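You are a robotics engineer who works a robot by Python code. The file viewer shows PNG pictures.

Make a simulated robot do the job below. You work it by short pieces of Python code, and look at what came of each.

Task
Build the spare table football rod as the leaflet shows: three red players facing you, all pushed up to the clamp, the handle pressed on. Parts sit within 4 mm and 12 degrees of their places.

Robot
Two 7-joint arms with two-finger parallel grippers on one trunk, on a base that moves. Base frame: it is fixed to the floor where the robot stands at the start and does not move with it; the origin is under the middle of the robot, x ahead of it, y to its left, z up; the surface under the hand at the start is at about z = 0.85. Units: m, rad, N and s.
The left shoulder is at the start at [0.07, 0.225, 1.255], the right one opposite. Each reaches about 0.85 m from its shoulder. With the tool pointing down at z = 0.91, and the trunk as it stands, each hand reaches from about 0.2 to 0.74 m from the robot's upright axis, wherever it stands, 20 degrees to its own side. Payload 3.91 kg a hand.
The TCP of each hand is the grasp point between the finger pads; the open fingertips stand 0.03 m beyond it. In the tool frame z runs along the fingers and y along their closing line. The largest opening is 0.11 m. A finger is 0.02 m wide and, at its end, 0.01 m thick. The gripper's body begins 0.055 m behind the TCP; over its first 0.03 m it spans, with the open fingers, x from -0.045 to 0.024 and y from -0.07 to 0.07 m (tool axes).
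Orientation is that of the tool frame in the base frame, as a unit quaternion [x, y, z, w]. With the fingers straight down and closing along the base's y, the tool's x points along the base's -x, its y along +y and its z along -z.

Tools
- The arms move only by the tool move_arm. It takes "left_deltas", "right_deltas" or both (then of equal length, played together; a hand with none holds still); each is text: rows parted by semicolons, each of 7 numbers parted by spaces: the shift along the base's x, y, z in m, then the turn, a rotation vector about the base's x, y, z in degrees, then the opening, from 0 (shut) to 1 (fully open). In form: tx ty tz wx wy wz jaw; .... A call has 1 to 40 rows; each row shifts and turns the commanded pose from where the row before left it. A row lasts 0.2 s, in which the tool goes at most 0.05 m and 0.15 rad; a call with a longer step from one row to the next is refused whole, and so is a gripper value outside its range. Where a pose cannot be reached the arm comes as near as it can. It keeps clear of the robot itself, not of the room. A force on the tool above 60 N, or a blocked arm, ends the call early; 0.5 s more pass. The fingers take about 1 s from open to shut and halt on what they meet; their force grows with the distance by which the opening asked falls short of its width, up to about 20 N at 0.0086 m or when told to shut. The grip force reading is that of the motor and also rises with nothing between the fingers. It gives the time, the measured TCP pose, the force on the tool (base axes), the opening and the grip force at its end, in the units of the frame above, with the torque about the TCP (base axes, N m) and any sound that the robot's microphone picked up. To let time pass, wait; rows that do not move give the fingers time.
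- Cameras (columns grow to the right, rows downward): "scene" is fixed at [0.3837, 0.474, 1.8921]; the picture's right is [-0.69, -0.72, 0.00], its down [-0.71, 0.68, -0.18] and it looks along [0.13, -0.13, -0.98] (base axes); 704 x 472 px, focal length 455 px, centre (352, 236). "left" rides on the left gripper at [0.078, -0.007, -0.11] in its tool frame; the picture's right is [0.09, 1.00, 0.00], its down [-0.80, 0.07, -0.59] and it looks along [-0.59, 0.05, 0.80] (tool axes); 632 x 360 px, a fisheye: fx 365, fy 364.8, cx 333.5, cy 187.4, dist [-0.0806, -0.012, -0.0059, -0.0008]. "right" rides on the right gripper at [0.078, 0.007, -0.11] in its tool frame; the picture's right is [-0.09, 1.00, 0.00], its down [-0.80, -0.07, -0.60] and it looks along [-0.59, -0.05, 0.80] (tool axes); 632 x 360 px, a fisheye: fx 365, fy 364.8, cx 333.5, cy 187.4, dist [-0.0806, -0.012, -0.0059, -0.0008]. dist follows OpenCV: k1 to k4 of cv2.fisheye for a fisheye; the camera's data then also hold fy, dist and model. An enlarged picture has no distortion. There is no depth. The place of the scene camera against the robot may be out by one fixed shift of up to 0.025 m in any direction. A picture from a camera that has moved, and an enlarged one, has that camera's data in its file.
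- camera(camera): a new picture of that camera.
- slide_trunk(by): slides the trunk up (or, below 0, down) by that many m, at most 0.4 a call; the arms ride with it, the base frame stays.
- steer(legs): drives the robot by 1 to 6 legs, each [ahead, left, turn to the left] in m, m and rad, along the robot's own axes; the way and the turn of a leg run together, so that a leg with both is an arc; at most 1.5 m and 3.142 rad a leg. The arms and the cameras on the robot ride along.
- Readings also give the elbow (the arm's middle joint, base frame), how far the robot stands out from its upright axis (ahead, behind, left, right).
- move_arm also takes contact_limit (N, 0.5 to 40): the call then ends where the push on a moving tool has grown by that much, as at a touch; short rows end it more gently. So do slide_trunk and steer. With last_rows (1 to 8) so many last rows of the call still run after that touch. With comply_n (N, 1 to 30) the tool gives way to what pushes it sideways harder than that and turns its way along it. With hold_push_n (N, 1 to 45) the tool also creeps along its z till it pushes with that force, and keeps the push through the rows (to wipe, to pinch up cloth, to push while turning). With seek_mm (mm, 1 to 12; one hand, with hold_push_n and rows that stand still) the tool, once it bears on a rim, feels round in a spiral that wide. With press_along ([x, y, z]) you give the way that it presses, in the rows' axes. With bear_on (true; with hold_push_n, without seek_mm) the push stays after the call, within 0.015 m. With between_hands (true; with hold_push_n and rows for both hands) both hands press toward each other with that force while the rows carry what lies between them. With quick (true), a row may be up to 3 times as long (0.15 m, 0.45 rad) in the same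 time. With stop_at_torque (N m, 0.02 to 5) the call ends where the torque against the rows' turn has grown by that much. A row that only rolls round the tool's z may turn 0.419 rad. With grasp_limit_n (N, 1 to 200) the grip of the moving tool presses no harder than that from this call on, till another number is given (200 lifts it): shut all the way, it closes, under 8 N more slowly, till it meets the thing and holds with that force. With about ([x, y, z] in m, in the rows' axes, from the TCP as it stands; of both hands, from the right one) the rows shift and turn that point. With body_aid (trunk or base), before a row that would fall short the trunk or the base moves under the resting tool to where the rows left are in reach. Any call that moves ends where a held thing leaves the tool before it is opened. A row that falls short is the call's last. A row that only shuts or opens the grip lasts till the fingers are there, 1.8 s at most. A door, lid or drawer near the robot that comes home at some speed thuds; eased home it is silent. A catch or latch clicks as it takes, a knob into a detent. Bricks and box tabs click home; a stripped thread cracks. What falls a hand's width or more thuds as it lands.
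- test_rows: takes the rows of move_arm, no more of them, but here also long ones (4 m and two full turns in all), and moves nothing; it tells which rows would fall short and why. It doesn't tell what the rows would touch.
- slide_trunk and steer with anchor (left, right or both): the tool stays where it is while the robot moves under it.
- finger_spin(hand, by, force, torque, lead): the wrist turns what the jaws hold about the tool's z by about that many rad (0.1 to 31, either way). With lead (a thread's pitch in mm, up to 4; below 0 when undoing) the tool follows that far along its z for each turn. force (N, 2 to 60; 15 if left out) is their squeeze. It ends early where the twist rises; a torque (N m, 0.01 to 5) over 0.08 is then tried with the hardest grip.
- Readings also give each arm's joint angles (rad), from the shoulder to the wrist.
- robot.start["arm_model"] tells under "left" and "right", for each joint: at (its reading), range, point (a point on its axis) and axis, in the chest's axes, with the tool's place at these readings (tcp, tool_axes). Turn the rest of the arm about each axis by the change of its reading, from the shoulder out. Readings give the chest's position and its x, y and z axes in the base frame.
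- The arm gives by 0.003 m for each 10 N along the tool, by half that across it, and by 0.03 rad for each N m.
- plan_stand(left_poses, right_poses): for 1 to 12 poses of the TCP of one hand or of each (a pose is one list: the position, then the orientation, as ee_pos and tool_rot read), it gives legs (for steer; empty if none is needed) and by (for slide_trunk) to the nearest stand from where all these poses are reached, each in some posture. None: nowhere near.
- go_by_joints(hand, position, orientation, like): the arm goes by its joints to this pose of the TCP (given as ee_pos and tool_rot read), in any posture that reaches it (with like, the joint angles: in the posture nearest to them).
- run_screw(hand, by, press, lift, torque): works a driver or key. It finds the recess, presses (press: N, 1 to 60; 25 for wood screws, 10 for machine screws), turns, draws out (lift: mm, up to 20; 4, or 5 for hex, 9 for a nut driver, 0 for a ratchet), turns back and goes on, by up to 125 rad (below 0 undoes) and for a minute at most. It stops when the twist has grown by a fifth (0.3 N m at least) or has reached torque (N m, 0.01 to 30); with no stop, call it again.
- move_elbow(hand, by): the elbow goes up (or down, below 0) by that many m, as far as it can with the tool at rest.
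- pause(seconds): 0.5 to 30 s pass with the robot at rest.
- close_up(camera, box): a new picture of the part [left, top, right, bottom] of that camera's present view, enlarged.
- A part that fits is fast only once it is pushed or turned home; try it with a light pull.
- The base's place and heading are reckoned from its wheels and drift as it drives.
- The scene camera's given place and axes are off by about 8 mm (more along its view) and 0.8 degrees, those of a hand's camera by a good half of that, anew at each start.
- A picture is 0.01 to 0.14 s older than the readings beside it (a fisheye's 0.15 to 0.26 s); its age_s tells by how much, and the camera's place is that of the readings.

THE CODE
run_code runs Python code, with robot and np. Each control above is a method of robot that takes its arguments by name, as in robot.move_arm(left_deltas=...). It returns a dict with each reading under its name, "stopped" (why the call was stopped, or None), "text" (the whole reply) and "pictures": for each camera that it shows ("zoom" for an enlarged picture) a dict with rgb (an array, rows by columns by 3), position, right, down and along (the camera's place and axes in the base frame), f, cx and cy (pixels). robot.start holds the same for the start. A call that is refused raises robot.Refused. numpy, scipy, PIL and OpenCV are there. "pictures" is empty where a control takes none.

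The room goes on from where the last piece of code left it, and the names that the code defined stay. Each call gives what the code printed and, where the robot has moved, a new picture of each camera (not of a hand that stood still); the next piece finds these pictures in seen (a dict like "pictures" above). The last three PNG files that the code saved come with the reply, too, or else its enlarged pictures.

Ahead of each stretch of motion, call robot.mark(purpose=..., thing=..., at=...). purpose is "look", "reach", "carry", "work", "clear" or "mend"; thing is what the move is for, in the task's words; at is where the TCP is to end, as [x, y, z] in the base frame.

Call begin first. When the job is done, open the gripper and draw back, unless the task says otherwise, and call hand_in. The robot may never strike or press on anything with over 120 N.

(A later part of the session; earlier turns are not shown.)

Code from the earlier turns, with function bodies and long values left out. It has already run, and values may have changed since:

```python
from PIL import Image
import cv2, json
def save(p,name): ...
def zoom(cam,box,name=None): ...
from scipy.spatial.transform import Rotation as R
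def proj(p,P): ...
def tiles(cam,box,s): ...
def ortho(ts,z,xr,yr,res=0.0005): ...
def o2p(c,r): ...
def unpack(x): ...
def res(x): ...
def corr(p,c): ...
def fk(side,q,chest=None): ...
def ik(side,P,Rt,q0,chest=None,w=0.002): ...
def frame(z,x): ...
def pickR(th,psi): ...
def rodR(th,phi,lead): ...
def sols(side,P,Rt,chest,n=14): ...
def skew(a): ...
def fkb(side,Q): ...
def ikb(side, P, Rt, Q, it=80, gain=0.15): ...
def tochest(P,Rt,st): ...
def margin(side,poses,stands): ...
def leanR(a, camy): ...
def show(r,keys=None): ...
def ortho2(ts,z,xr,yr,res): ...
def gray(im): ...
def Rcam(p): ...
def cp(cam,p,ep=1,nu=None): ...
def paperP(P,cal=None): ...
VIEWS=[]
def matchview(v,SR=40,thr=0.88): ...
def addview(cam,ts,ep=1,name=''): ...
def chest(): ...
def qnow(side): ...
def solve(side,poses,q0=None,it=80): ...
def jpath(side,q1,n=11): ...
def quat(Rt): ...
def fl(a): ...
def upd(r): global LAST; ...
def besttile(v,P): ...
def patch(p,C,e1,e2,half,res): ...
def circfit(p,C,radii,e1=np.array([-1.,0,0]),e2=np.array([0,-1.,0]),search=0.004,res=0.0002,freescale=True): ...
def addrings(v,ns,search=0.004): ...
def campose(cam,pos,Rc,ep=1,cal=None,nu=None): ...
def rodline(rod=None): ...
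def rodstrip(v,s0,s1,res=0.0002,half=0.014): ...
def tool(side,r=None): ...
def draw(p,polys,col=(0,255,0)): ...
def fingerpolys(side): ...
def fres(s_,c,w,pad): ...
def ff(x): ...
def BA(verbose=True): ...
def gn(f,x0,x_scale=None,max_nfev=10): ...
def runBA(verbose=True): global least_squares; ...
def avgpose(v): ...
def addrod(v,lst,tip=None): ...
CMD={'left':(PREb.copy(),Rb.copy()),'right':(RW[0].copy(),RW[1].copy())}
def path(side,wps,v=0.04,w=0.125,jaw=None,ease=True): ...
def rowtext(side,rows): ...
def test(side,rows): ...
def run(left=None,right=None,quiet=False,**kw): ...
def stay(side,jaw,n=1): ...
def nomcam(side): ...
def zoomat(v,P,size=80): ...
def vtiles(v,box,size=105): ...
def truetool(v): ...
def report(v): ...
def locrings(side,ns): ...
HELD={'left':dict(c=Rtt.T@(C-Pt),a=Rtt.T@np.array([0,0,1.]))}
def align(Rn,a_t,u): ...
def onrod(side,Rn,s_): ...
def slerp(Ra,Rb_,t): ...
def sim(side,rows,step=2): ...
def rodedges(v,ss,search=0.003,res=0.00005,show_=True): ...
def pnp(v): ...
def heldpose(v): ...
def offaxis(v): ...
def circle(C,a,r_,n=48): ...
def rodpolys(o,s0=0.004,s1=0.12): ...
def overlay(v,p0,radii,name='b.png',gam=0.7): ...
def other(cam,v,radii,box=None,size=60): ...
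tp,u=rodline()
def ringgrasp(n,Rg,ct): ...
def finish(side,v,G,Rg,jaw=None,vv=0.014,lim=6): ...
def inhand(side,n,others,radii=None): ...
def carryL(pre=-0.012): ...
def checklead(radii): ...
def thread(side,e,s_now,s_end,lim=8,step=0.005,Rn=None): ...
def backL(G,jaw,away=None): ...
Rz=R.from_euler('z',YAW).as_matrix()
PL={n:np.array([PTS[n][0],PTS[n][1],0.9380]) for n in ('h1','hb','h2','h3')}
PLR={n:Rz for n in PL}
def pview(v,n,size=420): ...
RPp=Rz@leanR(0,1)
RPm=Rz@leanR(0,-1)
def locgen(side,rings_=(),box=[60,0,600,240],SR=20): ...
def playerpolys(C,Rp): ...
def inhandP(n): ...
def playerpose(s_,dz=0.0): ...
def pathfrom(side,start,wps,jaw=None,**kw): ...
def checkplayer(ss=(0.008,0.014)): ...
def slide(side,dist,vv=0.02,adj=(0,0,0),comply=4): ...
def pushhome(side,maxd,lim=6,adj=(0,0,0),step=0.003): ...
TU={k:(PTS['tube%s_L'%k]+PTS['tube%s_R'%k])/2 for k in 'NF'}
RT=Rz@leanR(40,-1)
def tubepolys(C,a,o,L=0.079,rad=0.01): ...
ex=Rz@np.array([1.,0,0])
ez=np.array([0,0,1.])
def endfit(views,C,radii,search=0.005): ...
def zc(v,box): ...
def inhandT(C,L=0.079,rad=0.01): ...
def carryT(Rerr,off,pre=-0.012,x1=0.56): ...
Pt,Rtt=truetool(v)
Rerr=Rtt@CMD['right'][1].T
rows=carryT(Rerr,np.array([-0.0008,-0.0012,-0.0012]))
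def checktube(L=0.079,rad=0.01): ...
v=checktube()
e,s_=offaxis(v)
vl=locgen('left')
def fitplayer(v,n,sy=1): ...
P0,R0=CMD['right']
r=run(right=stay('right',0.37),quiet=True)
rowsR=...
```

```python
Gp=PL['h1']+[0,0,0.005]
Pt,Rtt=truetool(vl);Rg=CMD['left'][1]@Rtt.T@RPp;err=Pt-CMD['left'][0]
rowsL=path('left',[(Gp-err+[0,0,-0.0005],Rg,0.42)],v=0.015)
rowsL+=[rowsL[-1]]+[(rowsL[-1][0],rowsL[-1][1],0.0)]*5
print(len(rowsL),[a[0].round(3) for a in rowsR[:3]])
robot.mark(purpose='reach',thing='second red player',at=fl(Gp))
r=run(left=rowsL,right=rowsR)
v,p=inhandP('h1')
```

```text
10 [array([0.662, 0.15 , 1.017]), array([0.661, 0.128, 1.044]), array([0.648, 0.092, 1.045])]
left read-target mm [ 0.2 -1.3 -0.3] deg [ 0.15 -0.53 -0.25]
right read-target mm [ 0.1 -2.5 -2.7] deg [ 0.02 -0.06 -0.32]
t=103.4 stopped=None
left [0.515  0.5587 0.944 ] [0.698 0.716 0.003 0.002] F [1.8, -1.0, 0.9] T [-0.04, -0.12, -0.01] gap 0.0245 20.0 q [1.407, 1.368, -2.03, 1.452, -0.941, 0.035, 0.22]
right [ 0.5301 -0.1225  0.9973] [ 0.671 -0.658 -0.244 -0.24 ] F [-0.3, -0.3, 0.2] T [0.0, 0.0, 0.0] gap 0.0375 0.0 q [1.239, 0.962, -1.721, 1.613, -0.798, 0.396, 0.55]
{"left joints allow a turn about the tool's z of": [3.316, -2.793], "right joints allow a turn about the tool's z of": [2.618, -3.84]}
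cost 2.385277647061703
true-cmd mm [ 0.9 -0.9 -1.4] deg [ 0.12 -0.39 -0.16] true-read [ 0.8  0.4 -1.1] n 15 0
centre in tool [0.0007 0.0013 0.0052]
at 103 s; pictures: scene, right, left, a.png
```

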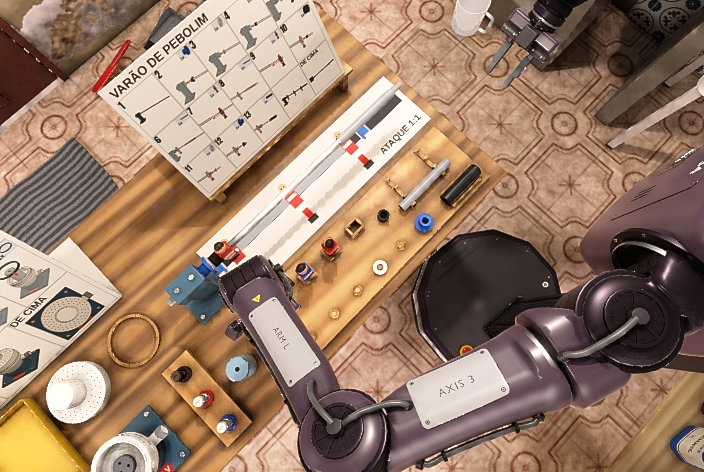

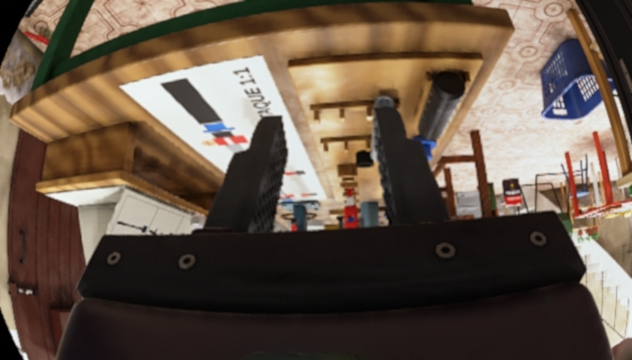

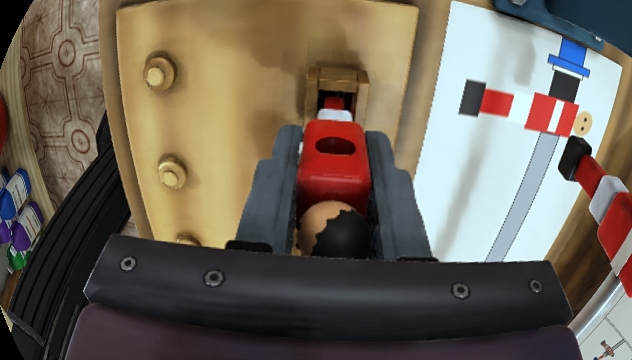

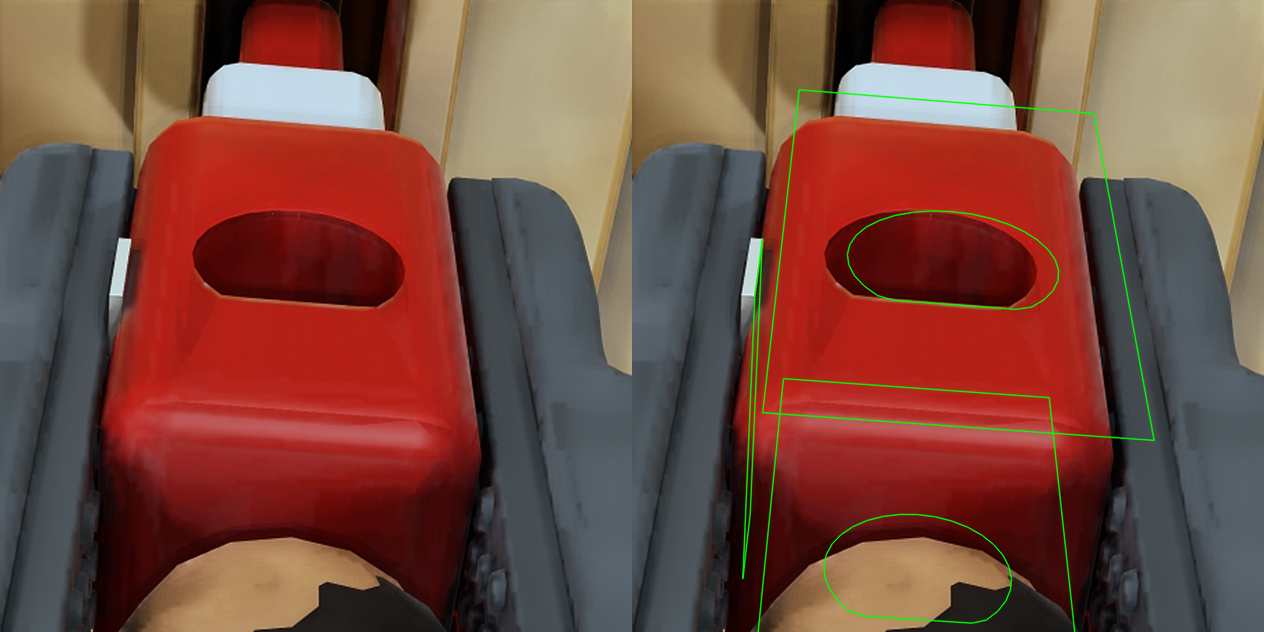

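```python
def setheldP(v,n,flip=False):
    Pt,Rtt=truetool(v);c=Rtt.T@(PL[n]-Pt);c[1]=-0.0002
    upv=Rtt.T@ez;upv[1]=0;upv/=np.linalg.norm(upv);back=np.array([0,1.,0]);a=np.cross(upv,back)
    HELD['left']=dict(c=c+a*0.014,a=a,Rp=np.stack([back,a,upv],1));print(HELD['left'])
setheldP(v,'h1')
Pt,Rtt=truetool(v);Rerr=Rtt@CMD['left'][1].T
Pp,Rp=playerpose(-0.012,0.0003);Pp=Pp-np.array([0.0015,0.0,-0.003]);Rp=Rerr.T@Rp
P0,R0=CMD['left']
lift=[(P0+[0.0006,0,0.015],R0,0.0),(P0+[0.001,0,0.043],R0,0.0)]
rows=lift+pathfrom('left',lift[-1],[(np.array([0.56,0.548,1.003]),Rp),(np.array([0.588,0.49,1.005]),Rp),(np.array([0.602,0.075,1.0]),Rp),(np.array([0.635,0.026,0.995]),Rp),(Pp,Rp)],v=0.042)
test('left',rows)
print(np.array([a[0] for a in rows]).round(3))
robot.mark(purpose='carry',thing='second red player',at=fl(playerpose(0.344)[0]))
r=run(left=rows)
def checkplayer(ss=(0.01,0.016,0.022)):
    v=locgen('left');tp,u=rodline();e,s_=offaxis(v)
    pz=zoomat(v,tp-u*0.005,110)
    im=rodedges(v,ss,search=0.001);print(pnp(v));report(v);e,s_=offaxis(v)
    p=cp('left',pz,1,v['nu']);Pt,Rtt=truetool(v);h=HELD['left'];C=Pt+Rtt@(h['c']-h['a']*0.014);raw=p['rgb'].copy()
    p['rgb']=draw(p,rodpolys(p['position']),(0,0,255));save(np.hstack([raw,draw(p,playerpolys(C,Rtt@h['Rp']))]),'a.png')
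    print('roll deg',R.from_matrix(Rtt@h['Rp']@Rz.T).as_rotvec(degrees=True))
    vr=nomcam('right');vtiles(vr,[110,50,330,230],90);matchview(vr,20);pnp(vr);matchview(vr,10);pnp(vr);report(vr)
    p=cp('right',zoomat(vr,C-u*0.014,70),1,vr['nu']);raw=p['rgb'].copy()
    save(np.hstack([raw,draw(p,playerpolys(C,Rtt@h['Rp']))]),'b.png')
    return v,e,s_,p
v,e,s_,pr=checkplayer()
```

```text
{'c': array([ 0.0147, -0.0002,  0.0052]), 'a': array([ 1.    , -0.    ,  0.0009]), 'Rp': array([[ 0.    ,  1.    ,  0.0009],
       [ 1.    , -0.    ,  0.    ],
       [ 0.    ,  0.0009, -1.    ]])}
18 rows: every row is in reach
[[0.515 0.56  0.959]
 [0.516 0.56  0.987]
 [0.535 0.558 0.995]
 [0.569 0.539 1.004]
 [0.586 0.501 1.005]
 [0.59  0.46  1.005]
 [0.592 0.418 1.005]
 [0.593 0.377 1.005]
 [0.594 0.335 1.004]
 [0.595 0.294 1.004]
 [0.595 0.252 1.004]
 [0.596 0.211 1.003]
 [0.597 0.169 1.002]
 [0.598 0.128 1.001]
 [0.601 0.087 1.   ]
 [0.612 0.047 0.998]
 [0.644 0.026 0.994]
 [0.664 0.029 0.991]]
left read-target mm [-1.4 -1.7  1.5] deg [ 0.07 -0.23  0.04]
t=108.2 stopped=None
left [0.6627 0.0271 0.9924] [ 0.697  0.717 -0.001 -0.001] F [-0.1, -0.2, 0.3] T [-0.02, 0.0, 0.04] gap 0.0245 19.4 q [1.415, -0.087, -1.899, 0.705, -1.241, 0.131, 0.956]
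{"left joints allow a turn about the tool's z of": [4.363, -2.443]}
cost 2.486881676818839
true-cmd mm [-0.2 -2.1 -0.8] deg [ 0.01 -0.26  0.12] true-read [ 1.2 -0.4 -2.3] n 7 0
front face s=-14.1 mm, off axis [-1.8  -0.04  2.45] tilt deg [-0.11 -0.    0.28]
s 0.010 mid 0.37 width 14.05 (exp 14.03)
s 0.016 mid 0.17 width 13.75 (exp 14.03)
s 0.022 mid 0.17 width 13.75 (exp 14.03)
8.476727272138588
true-cmd mm [ 0.1 -2.  -0.3] deg [ 0.03 -0.2   0.12] true-read [ 1.4 -0.3 -1.8] n 7 0
front face s=-14.0 mm, off axis [-1.57 -0.04  3.  ] tilt deg [-0.09 -0.    0.29]
roll deg [-0.0923  0.189   0.2891]
true-cmd mm [ 0.4 -3.4 -3.4] deg [-0.03 -0.13 -0.57] true-read [ 0.4 -1.4 -1. ] n 35 0
at 108 s; pictures: scene, left, a.png, b.png
```

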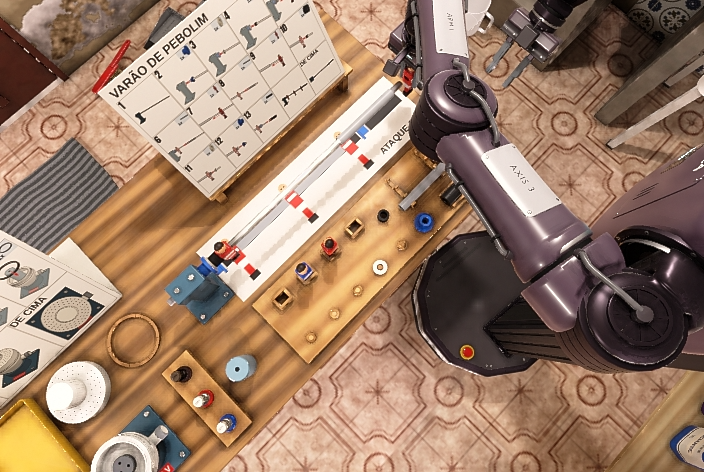

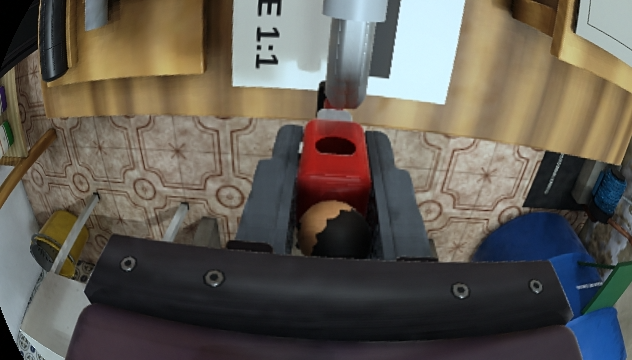

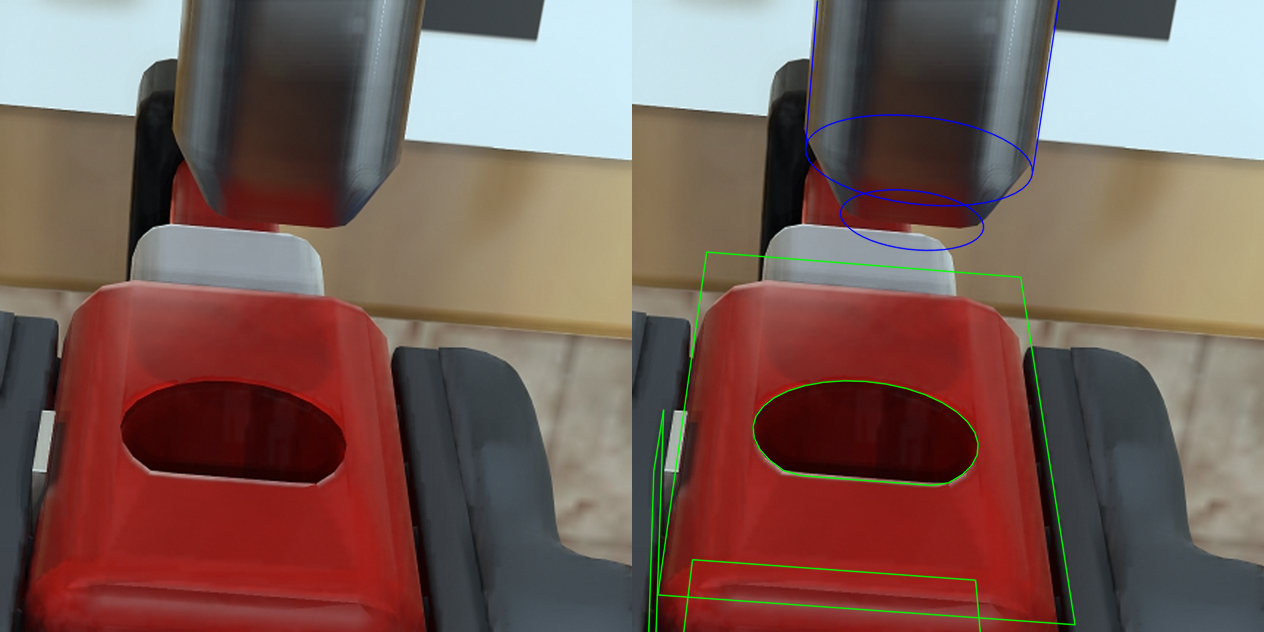

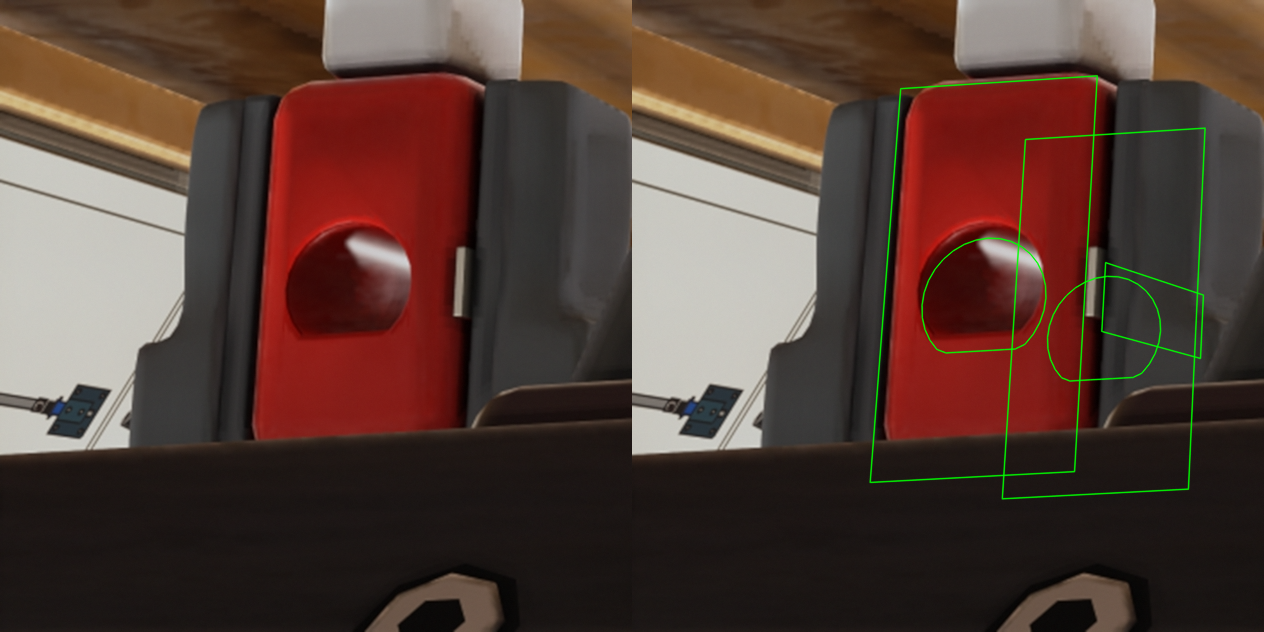

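```python
robot.mark(purpose='work',thing='second red player',at=fl(playerpose(0.344)[0]))
r=thread('left',np.array([-0.0016,0,0.0012]),s_,0.03,lim=8)
```

```text
left read-target mm [ 0.1 -1.5  1.7] deg [ 0.15 -0.15  0.04]
t=110.4 stopped=None
left [0.6647 0.0713 0.9914] [ 0.697  0.717 -0.001 -0.002] F [-2.5, -1.8, 0.1] T [0.02, 0.02, -0.01] gap 0.0245 20.8 q [1.436, 0.068, -1.904, 0.876, -1.216, 0.11, 0.967]
{"left joints allow a turn about the tool's z of": [4.363, -2.269]}
at 110 s; pictures: scene, left
```

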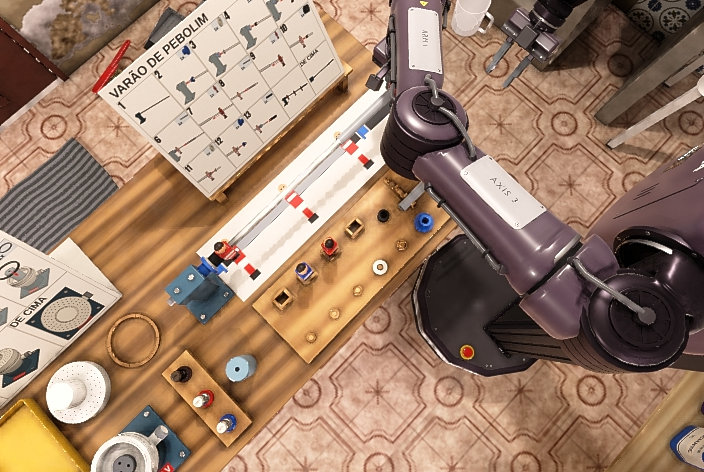

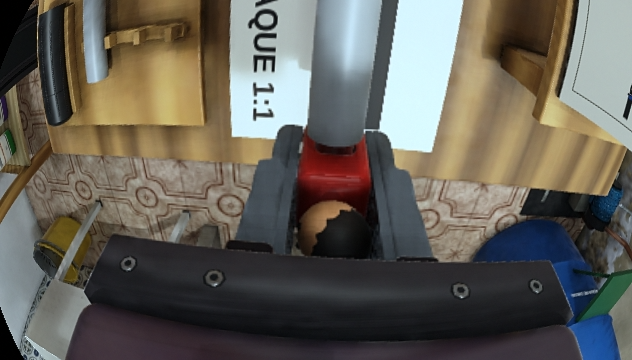

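```python
r=slide('left',0.298,adj=(-0.0004,0,-0.0005))
r=pushhome('left',0.024,6)
v=locgen('left');offaxis(v)
save(zoom('scene',[180,165,330,290]),'a.png')
```

```text
16 every row is in reach
left read-target mm [-0.1 -0.9  1.1] deg [ 0.15 -0.15  0.04]
t=114.1 stopped=None
left [0.6567 0.3698 0.9903] [ 0.697  0.717 -0.001 -0.002] F [0.4, -0.5, -0.5] T [-0.02, 0.0, 0.04] gap 0.0245 19.9 q [1.475, 0.812, -1.92, 1.234, -1.148, 0.072, 0.565]
{"left joints allow a turn about the tool's z of": [3.84, -2.618]}
left read-target mm [-0.4 -8.  -0.1] deg [-0.16 -0.   -0.32]
t=116.2 stopped=stopped in row 8 (left hand): the force on the tool changed by as much as was asked; the commanded pose now lies on the row's line, as far along as the tool got
left [0.6557 0.3858 0.9902] [ 0.699  0.715 -0.002 -0.001] F [0.3, -1.4, -0.1] T [0.01, 0.03, 0.0] gap 0.0245 19.5 q [1.473, 0.836, -1.92, 1.225, -1.145, 0.08, 0.529]
{"left joints allow a turn about the tool's z of": [3.84, -2.618]}
cost 1.1932597412889026
true-cmd mm [ 0.7 -1.  -0.9] deg [-0.04 -0.04  0.17] true-read [ 0.7 -1.  -0.9] n 9 0
front face s=344.1 mm, off axis [-0.34 -0.01  1.63] tilt deg [-0.17 -0.    0.04]
at 116 s; pictures: scene, left, a.png
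```

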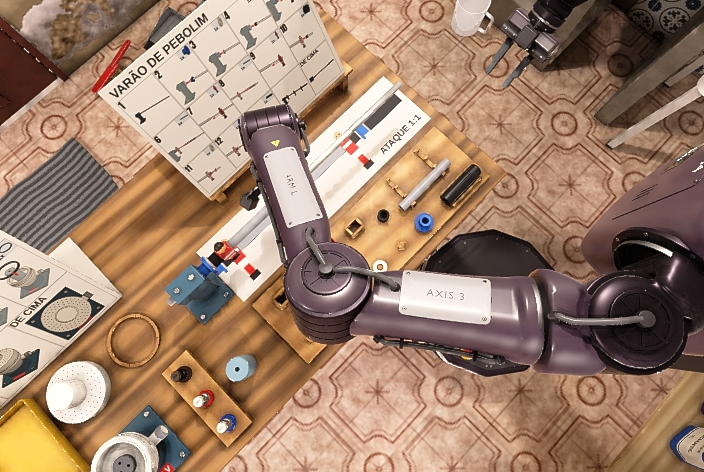

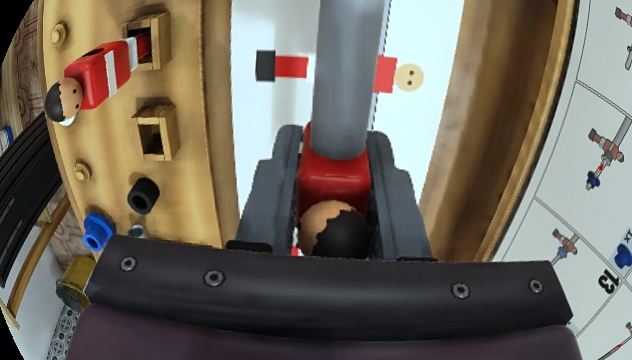

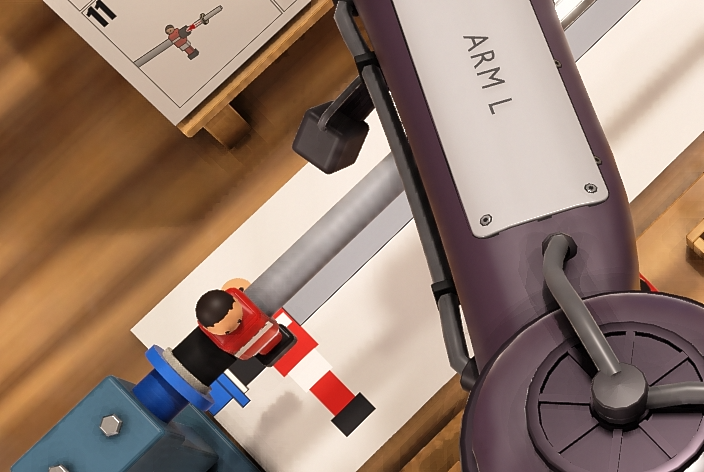

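```python
P0,R0=CMD['left']
robot.mark(purpose='clear',thing='second red player',at=fl(P0+[0,0,0.08]))
r=run(left=stay('left',0.5),quiet=True)
Gp=PL['h2']+[-0.0008,0,0.005]
rz=lambda a: R.from_euler('z',a,degrees=True).as_matrix()
rowsL=path('left',[(P0+[0,0,0.072],R0,0.5),(np.array([0.615,0.393,1.08]),rz(-45)@RPp,0.5),(np.array([0.565,0.403,1.065]),rz(-110)@RPp,0.5),(Gp+[0.003,0,0.088],rz(-172)@RPp,0.5),(Gp+[0,0,0.04],RPm,0.5)],v=0.036,w=0.142)
Gt=TU['N']-RT[:,2]*0.0193
rowsR=path('right',[(np.array([0.49,0.04,0.965]),RT,0.33),(Gt+[0,-0.012,0.04],RT,0.32)],v=0.03)
print(len(rowsL),len(rowsR));test('left',rowsL);test('right',rowsR);sim('left',rowsL,2)
```

```text
left read-target mm [ 1.4 -0.8 -0.1] deg [0. 0. 0.]
{"left joints allow a turn about the tool's z of": [3.84, -2.618]}
26 10
26 rows: every row is in reach
10 rows: every row is in reach
0 [0.656 0.386 1.008] lowest [0.685 0.396 0.978] [ 1.52  0.84 -1.94  1.23 -1.17  0.11  0.53] 0.000 elbow [0.41 0.48 1.38] wrist [0.66 0.39 1.2 ]
2 [0.655 0.386 1.065] lowest [0.685 0.395 1.035] [ 1.69  0.88 -2.01  1.32 -1.25  0.16  0.5 ] 0.000 elbow [0.4  0.49 1.42] wrist [0.66 0.39 1.26]
4 [0.643 0.388 1.075] lowest [0.675 0.388 1.045] [ 1.77  0.91 -2.1   1.41 -1.22  0.18  0.27] 0.000 elbow [0.39 0.49 1.43] wrist [0.64 0.39 1.26]
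6 [0.624 0.391 1.079] lowest [0.655 0.383 1.049] [ 1.83  0.97 -2.14  1.51 -1.22  0.17  0.02] 0.000 elbow [0.38 0.51 1.44] wrist [0.62 0.39 1.27]
8 [0.609 0.394 1.08 ] lowest [0.583 0.411 1.05 ] [ 1.85  1.01 -2.15  1.58 -1.22  0.14 -0.24] 0.000 elbow [0.37 0.52 1.44] wrist [0.61 0.39 1.27]
10 [0.597 0.397 1.077] lowest [0.575 0.42  1.047] [ 1.85  1.06 -2.15  1.63 -1.22  0.12 -0.51] 0.000 elbow [0.36 0.53 1.44] wrist [0.6  0.4  1.27]
12 [0.584 0.399 1.073] lowest [0.57  0.428 1.043] [ 1.85  1.1  -2.15  1.68 -1.23  0.09 -0.79] 0.000 elbow [0.35 0.53 1.43] wrist [0.58 0.4  1.26]
14 [0.573 0.402 1.068] lowest [0.567 0.433 1.038] [ 1.83  1.14 -2.14  1.72 -1.23  0.06 -1.07] 0.000 elbow [0.34 0.54 1.43] wrist [0.57 0.4  1.26]
16 [0.561 0.404 1.063] lowest [0.564 0.435 1.033] [ 1.81  1.17 -2.12  1.75 -1.23  0.04 -1.34] 0.000 elbow [0.33 0.54 1.42] wrist [0.56 0.4  1.25]
18 [0.548 0.406 1.058] lowest [0.56  0.435 1.028] [ 1.79  1.22 -2.11  1.79 -1.23  0.01 -1.62] 0.000 elbow [0.32 0.55 1.42] wrist [0.55 0.41 1.25]
20 [0.536 0.408 1.051] lowest [0.556 0.433 1.021] [ 1.76  1.25 -2.09  1.83 -1.23 -0.02 -1.91] 0.000 elbow [0.31 0.56 1.41] wrist [0.54 0.41 1.24]
22 [0.526 0.409 1.04 ] lowest [0.552 0.428 1.01 ] [ 1.72  1.28 -2.07  1.85 -1.21 -0.05 -2.19] 0.000 elbow [0.31 0.56 1.41] wrist [0.53 0.41 1.23]
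24 [0.52  0.409 1.   ] lowest [0.55  0.421 0.97 ] [ 1.6   1.25 -2.07  1.8  -1.1  -0.1  -2.46] 0.000 elbow [0.31 0.56 1.39] wrist [0.52 0.41 1.19]
25 [0.52  0.409 0.983] lowest [0.549 0.42  0.953] [ 1.54  1.23 -2.06  1.77 -1.06 -0.11 -2.51] 0.000 elbow [0.32 0.55 1.39] wrist [0.52 0.41 1.17]
at 118 s; pictures: scene, left
```

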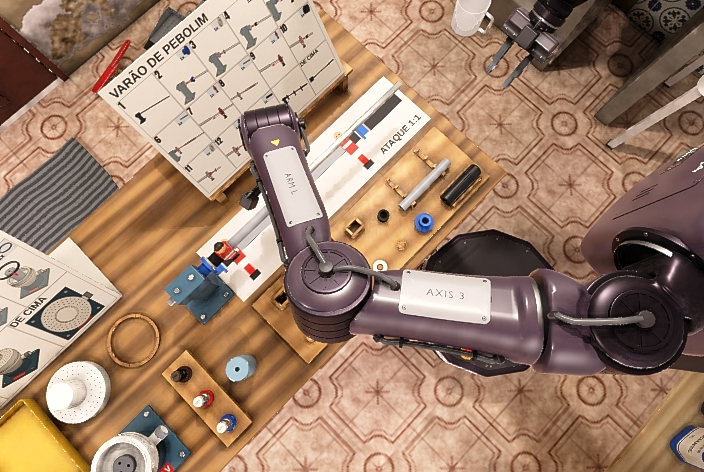

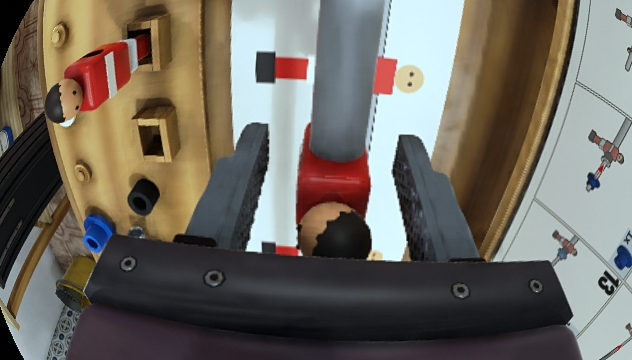

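```python
robot.mark(purpose='reach',thing='second grey spacer tube (right hand) and third red player (left hand)',at=fl(Gt))
r=run(left=rowsL,right=rowsR)
v=locgen('right');VIEWS.append(v)
HC=np.array([0.4232,0.0866,0.8757])
p=zc(v,[230,0,530,240])
save(draw(p,tubepolys(TU['N'],u,p['position'])+tubepolys(HC,u,p['position'],0.055,0.016)),'a.png')
```

```text
left read-target mm [ 1.1 -0.5  1.8] deg [-0.16  0.16  0.2 ]
right read-target mm [ 0.6 -1.7  0.4] deg [-0.49  0.04 -0.11]
t=124.6 stopped=None
left [0.5208 0.409  0.9845] [ 0.717 -0.697  0.     0.002] F [-0.2, 0.9, -0.2] T [-0.01, 0.0, 0.02] gap 0.0545 0.1 q [1.672, 1.206, -2.218, 1.805, -1.019, -0.087, -2.464]
right [0.4822 0.1216 0.9309] [ 0.673 -0.658 -0.242 -0.236] F [0.1, 0.4, 0.1] T [-0.03, -0.02, 0.01] gap 0.0358 0.0 q [1.019, 0.424, -1.731, 1.536, -0.604, -0.028, 0.791]
{"left joints allow a turn about the tool's z of": [0.524, -5.585], "right joints allow a turn about the tool's z of": [3.142, -4.363]}
cost 4.512085305669038
true-cmd mm [-0.1 -1.5 -1. ] deg [-0.27 -0.06 -0.36] true-read [-0.7  0.2 -1.4] n 32 0
at 125 s; pictures: scene, right, left, a.png
```

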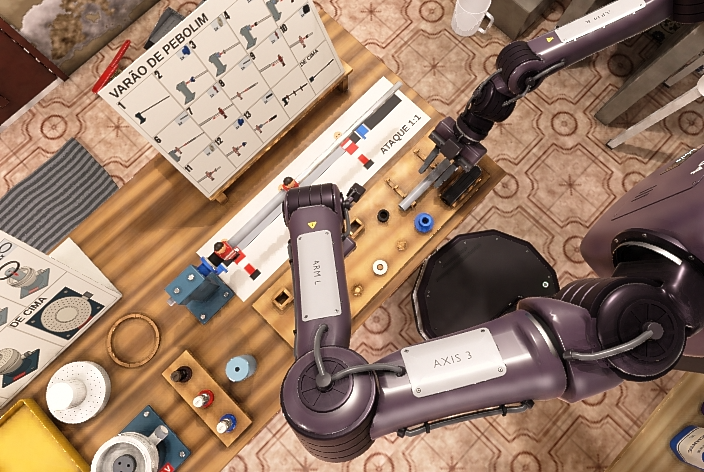

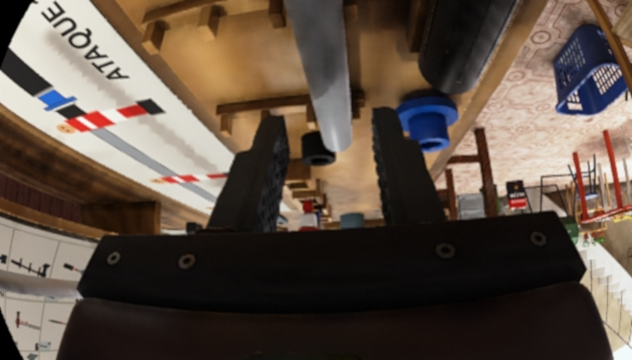

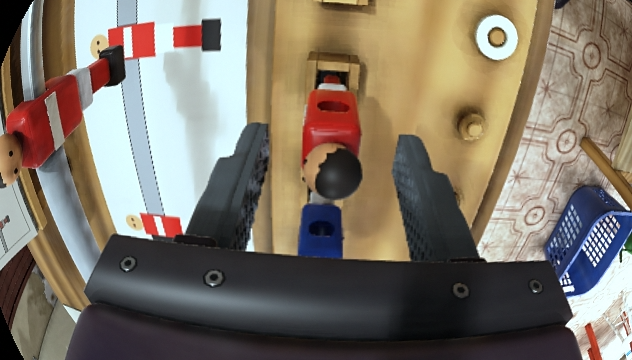

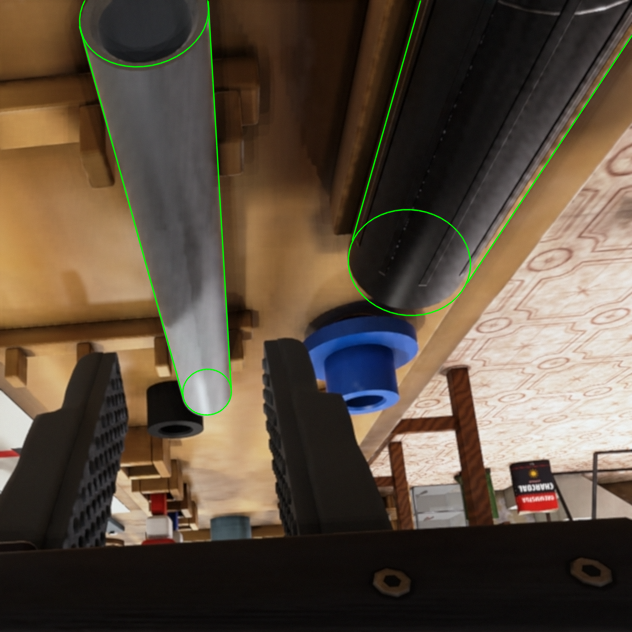

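```python
vt2=v
Pt,Rtt=truetool(v);Rg=CMD['right'][1]@Rtt.T@RT
r=finish('right',v,Gt,Rg,jaw=0.31,vv=0.02)
assert r['stopped'] is None and 0.016<r['right_finger_gap']<0.021
v=inhandT(TU['N']);vt3=v
Image.open('a.png').save('c.png')
Pt,Rtt=truetool(v);Rerr=Rtt@CMD['right'][1].T
```

```text
right read-target mm [ 0.4 -2.  -1.8] deg [-0.29 -0.13 -0.42]
{"right joints allow a turn about the tool's z of": [3.316, -4.363]}
F [-0.6, 0.1, 0.5] None
right read-target mm [ 0.5 -2.2 -1.7] deg [-0.06 -0.05 -0.4 ]
t=127.8 stopped=None
right [0.4821 0.1345 0.8898] [ 0.672 -0.656 -0.246 -0.24 ] F [-0.7, -0.4, -0.3] T [-0.03, 0.03, 0.02] gap 0.0188 19.7 q [0.951, 0.346, -1.754, 1.388, -0.545, 0.007, 0.721]
{"right joints allow a turn about the tool's z of": [3.316, -4.363]}
mean force [-0.09, -0.03, 0.11]
cost 3.6974745064344057
true-cmd mm [ 0.6 -4.4 -2.2] deg [ 0.01 -0.12 -0.63] true-read [ 0.1 -2.1 -0.6] n 31 0
{'c': array([-0.0632,  0.001 ,  0.0713]), 'a': array([-0.7629,  0.0048,  0.6465])} centre [-0.0029  0.0006  0.0202]
at 128 s; pictures: scene, right, a.png, c.png
```

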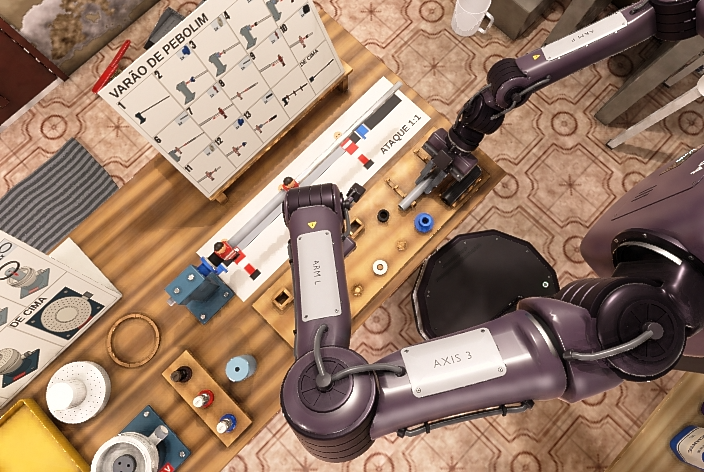

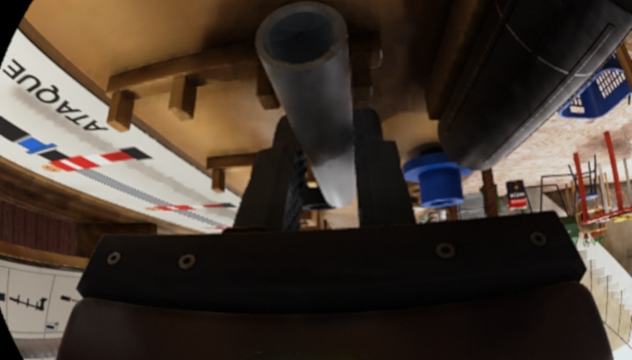

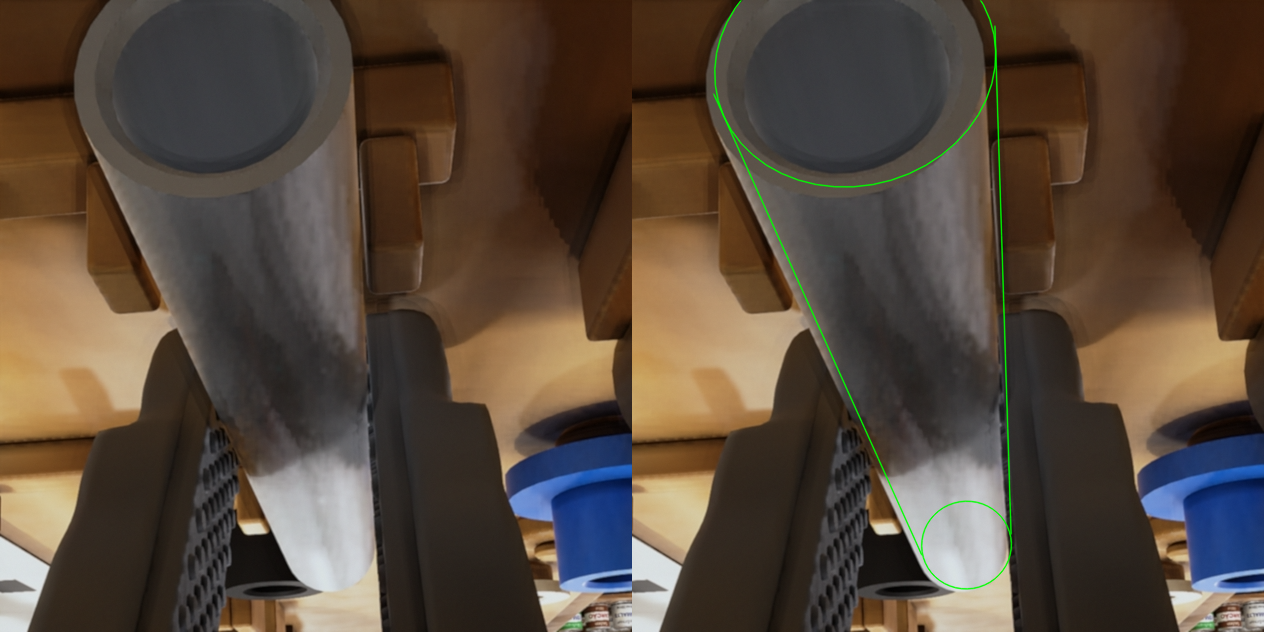

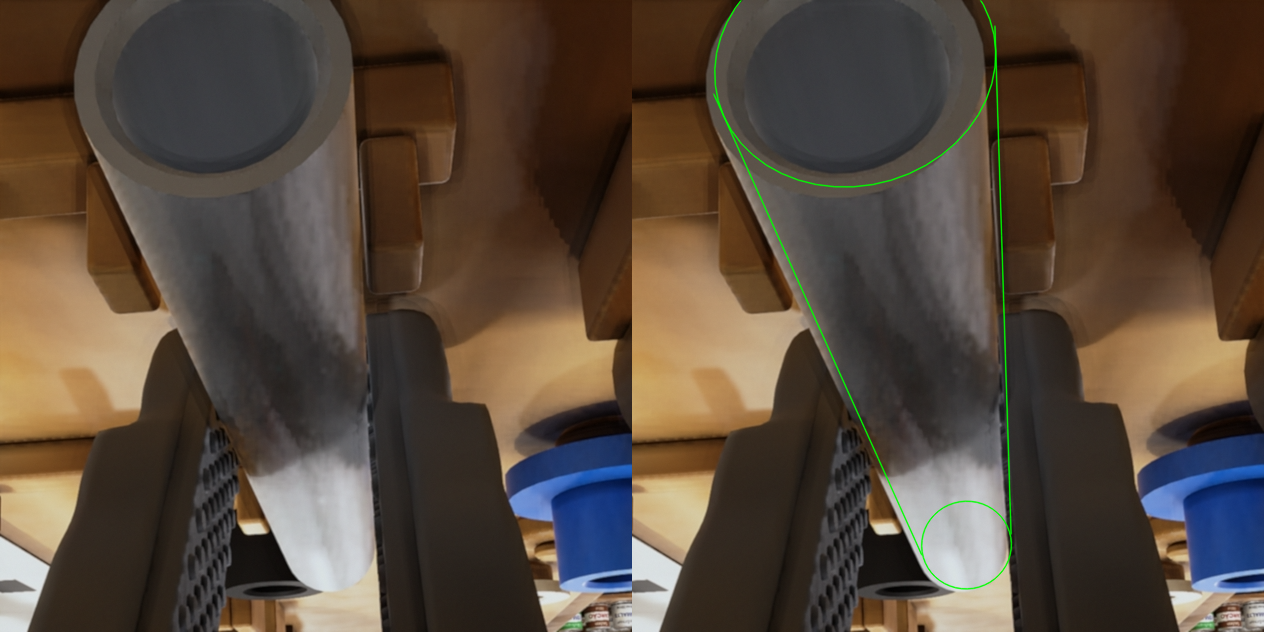

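```python
h=HELD['right'];h['c'][1]=0.0;h['a'][1]=-0.001;h['a']/=np.linalg.norm(h['a'])
rows=carryT(Rerr,np.array([0.0002,-0.002,-0.002]),x1=0.545);test('right',rows)
robot.mark(purpose='carry',thing='second grey spacer tube',at=fl(onrod('right',RT,0.19)[0]))
r=run(right=rows)
v=checktube()
```

```text
10 rows: every row is in reach
right read-target mm [-1.1 -0.4 -1.3] deg [-0.24 -0.1  -0.29]
t=130.9 stopped=None
right [ 0.6661 -0.0492  0.9966] [ 0.675 -0.654 -0.246 -0.238] F [1.1, 0.4, 0.1] T [-0.03, -0.03, 0.01] gap 0.0187 20.6 q [1.309, 0.412, -1.758, 0.929, -0.867, 0.606, 0.513]
{"right joints allow a turn about the tool's z of": [3.142, -4.189]}
cost 2.616383643197726
true-cmd mm [ 0.3 -1.4 -2.4] deg [-0.17 -0.22 -0.53] true-read [ 1.5 -1.  -1.1] n 15 0
front face s=-11.4 mm, off axis [-0.   -0.   -0.71] tilt deg [-0.19 -0.    0.1 ]
at 131 s; pictures: scene, right, a.png, b.png
```

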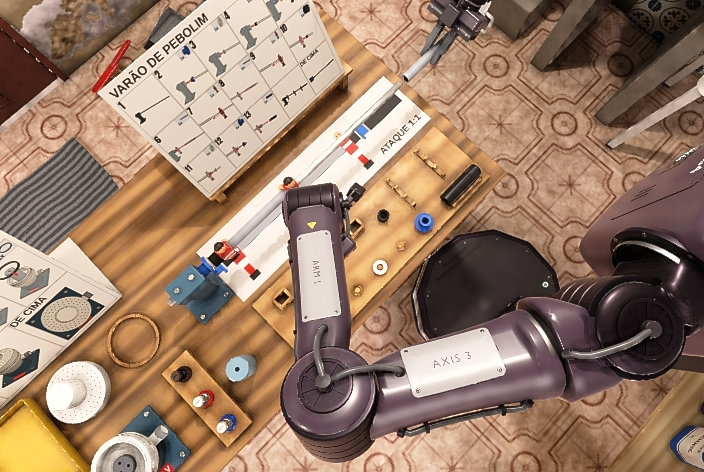

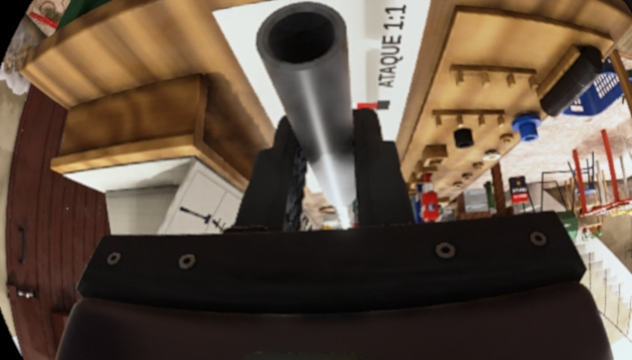

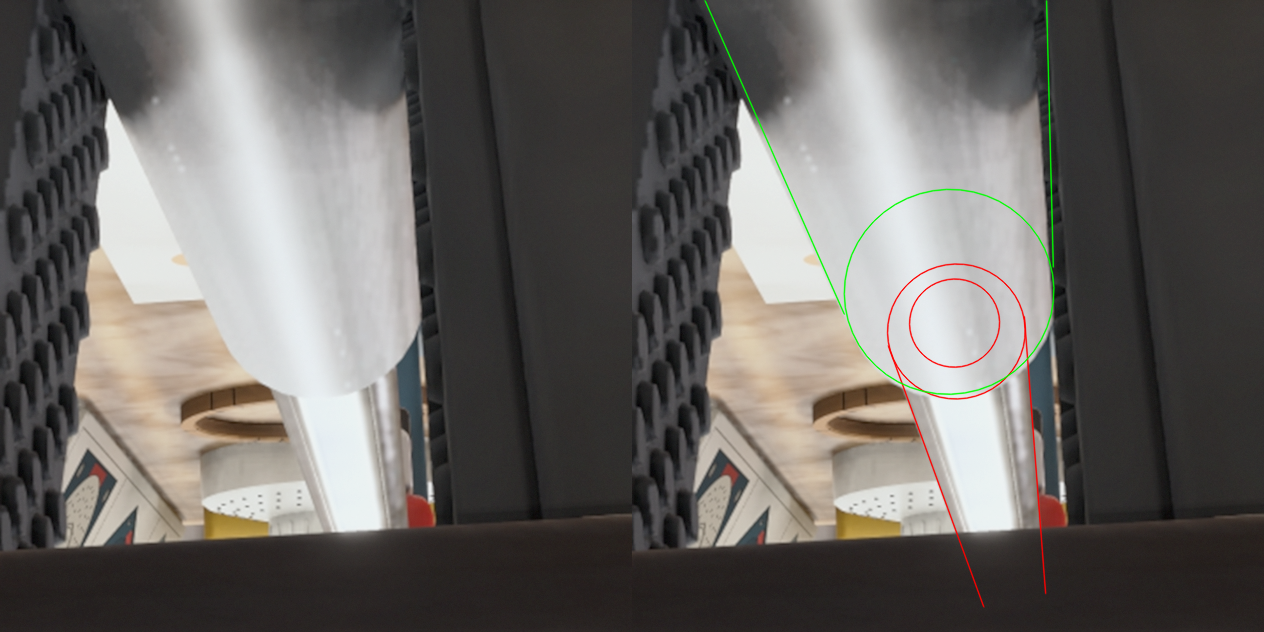

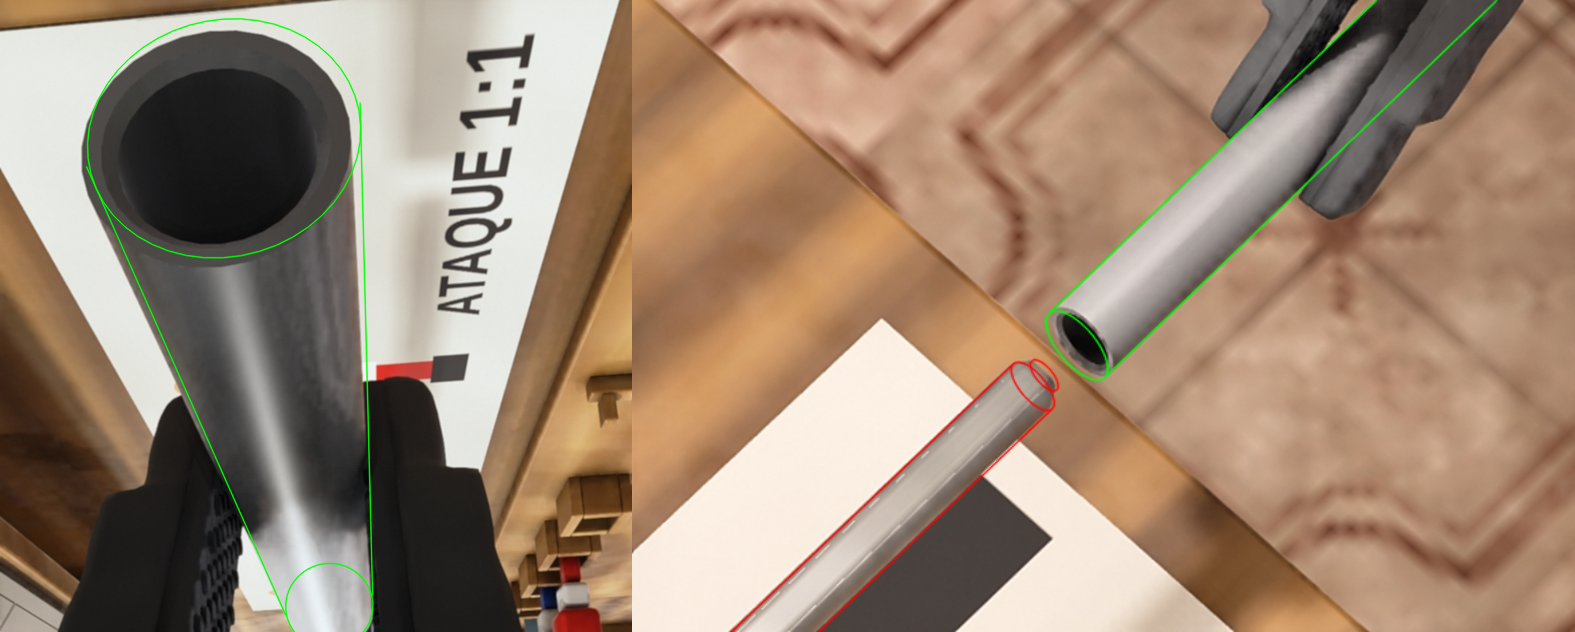

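```python
e,s_=offaxis(v)
robot.mark(purpose='work',thing='second grey spacer tube',at=fl(onrod('right',RT,0.19)[0]))
r=thread('right',e*0.7,s_,0.022,lim=7)
if r['stopped'] is None and np.linalg.norm(r['right_wrist_force'])<8:
    r=slide('right',0.168,vv=0.014,comply=4)
vl=locgen('left',['w2']);VIEWS.append(vl)
fitplayer(vl,'h2',-1)
```

```text
front face s=-11.4 mm, off axis [-0.   -0.   -0.71] tilt deg [-0.19 -0.    0.1 ]
right read-target mm [-0.3 -1.4 -2.7] deg [-0.21 -0.23 -0.42]
t=133.3 stopped=None
right [ 0.6661 -0.0167  0.9957] [ 0.674 -0.654 -0.245 -0.239] F [1.1, -1.0, 0.3] T [0.01, -0.04, -0.07] gap 0.0187 19.9 q [1.293, 0.368, -1.73, 0.939, -0.859, 0.555, 0.553]
{"right joints allow a turn about the tool's z of": [2.967, -4.363]}
14 every row is in reach
right read-target mm [ 1.2 -0.9 -1.7] deg [-0.24 -0.15 -0.65]
t=136.5 stopped=None
right [0.6635 0.1517 0.9967] [ 0.673 -0.656 -0.245 -0.239] F [0.1, 1.1, 0.9] T [-0.04, 0.0, -0.15] gap 0.0187 19.9 q [1.251, -0.017, -1.691, 0.726, -0.824, 0.429, 0.695]
{"right joints allow a turn about the tool's z of": [3.316, -4.538]}
left t136 w2 [-0.9  0.9  0. ] 1.001
cost 1.4170502890626797
true-cmd mm [ 0.5 -0.9 -0.8] deg [-0.03  0.13  0.22] true-read [-0.5 -0.9 -2.5] n 17 1
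h2 shift [ 0.3 -0.6  0. ]
at 137 s; pictures: scene, right, a.png
```

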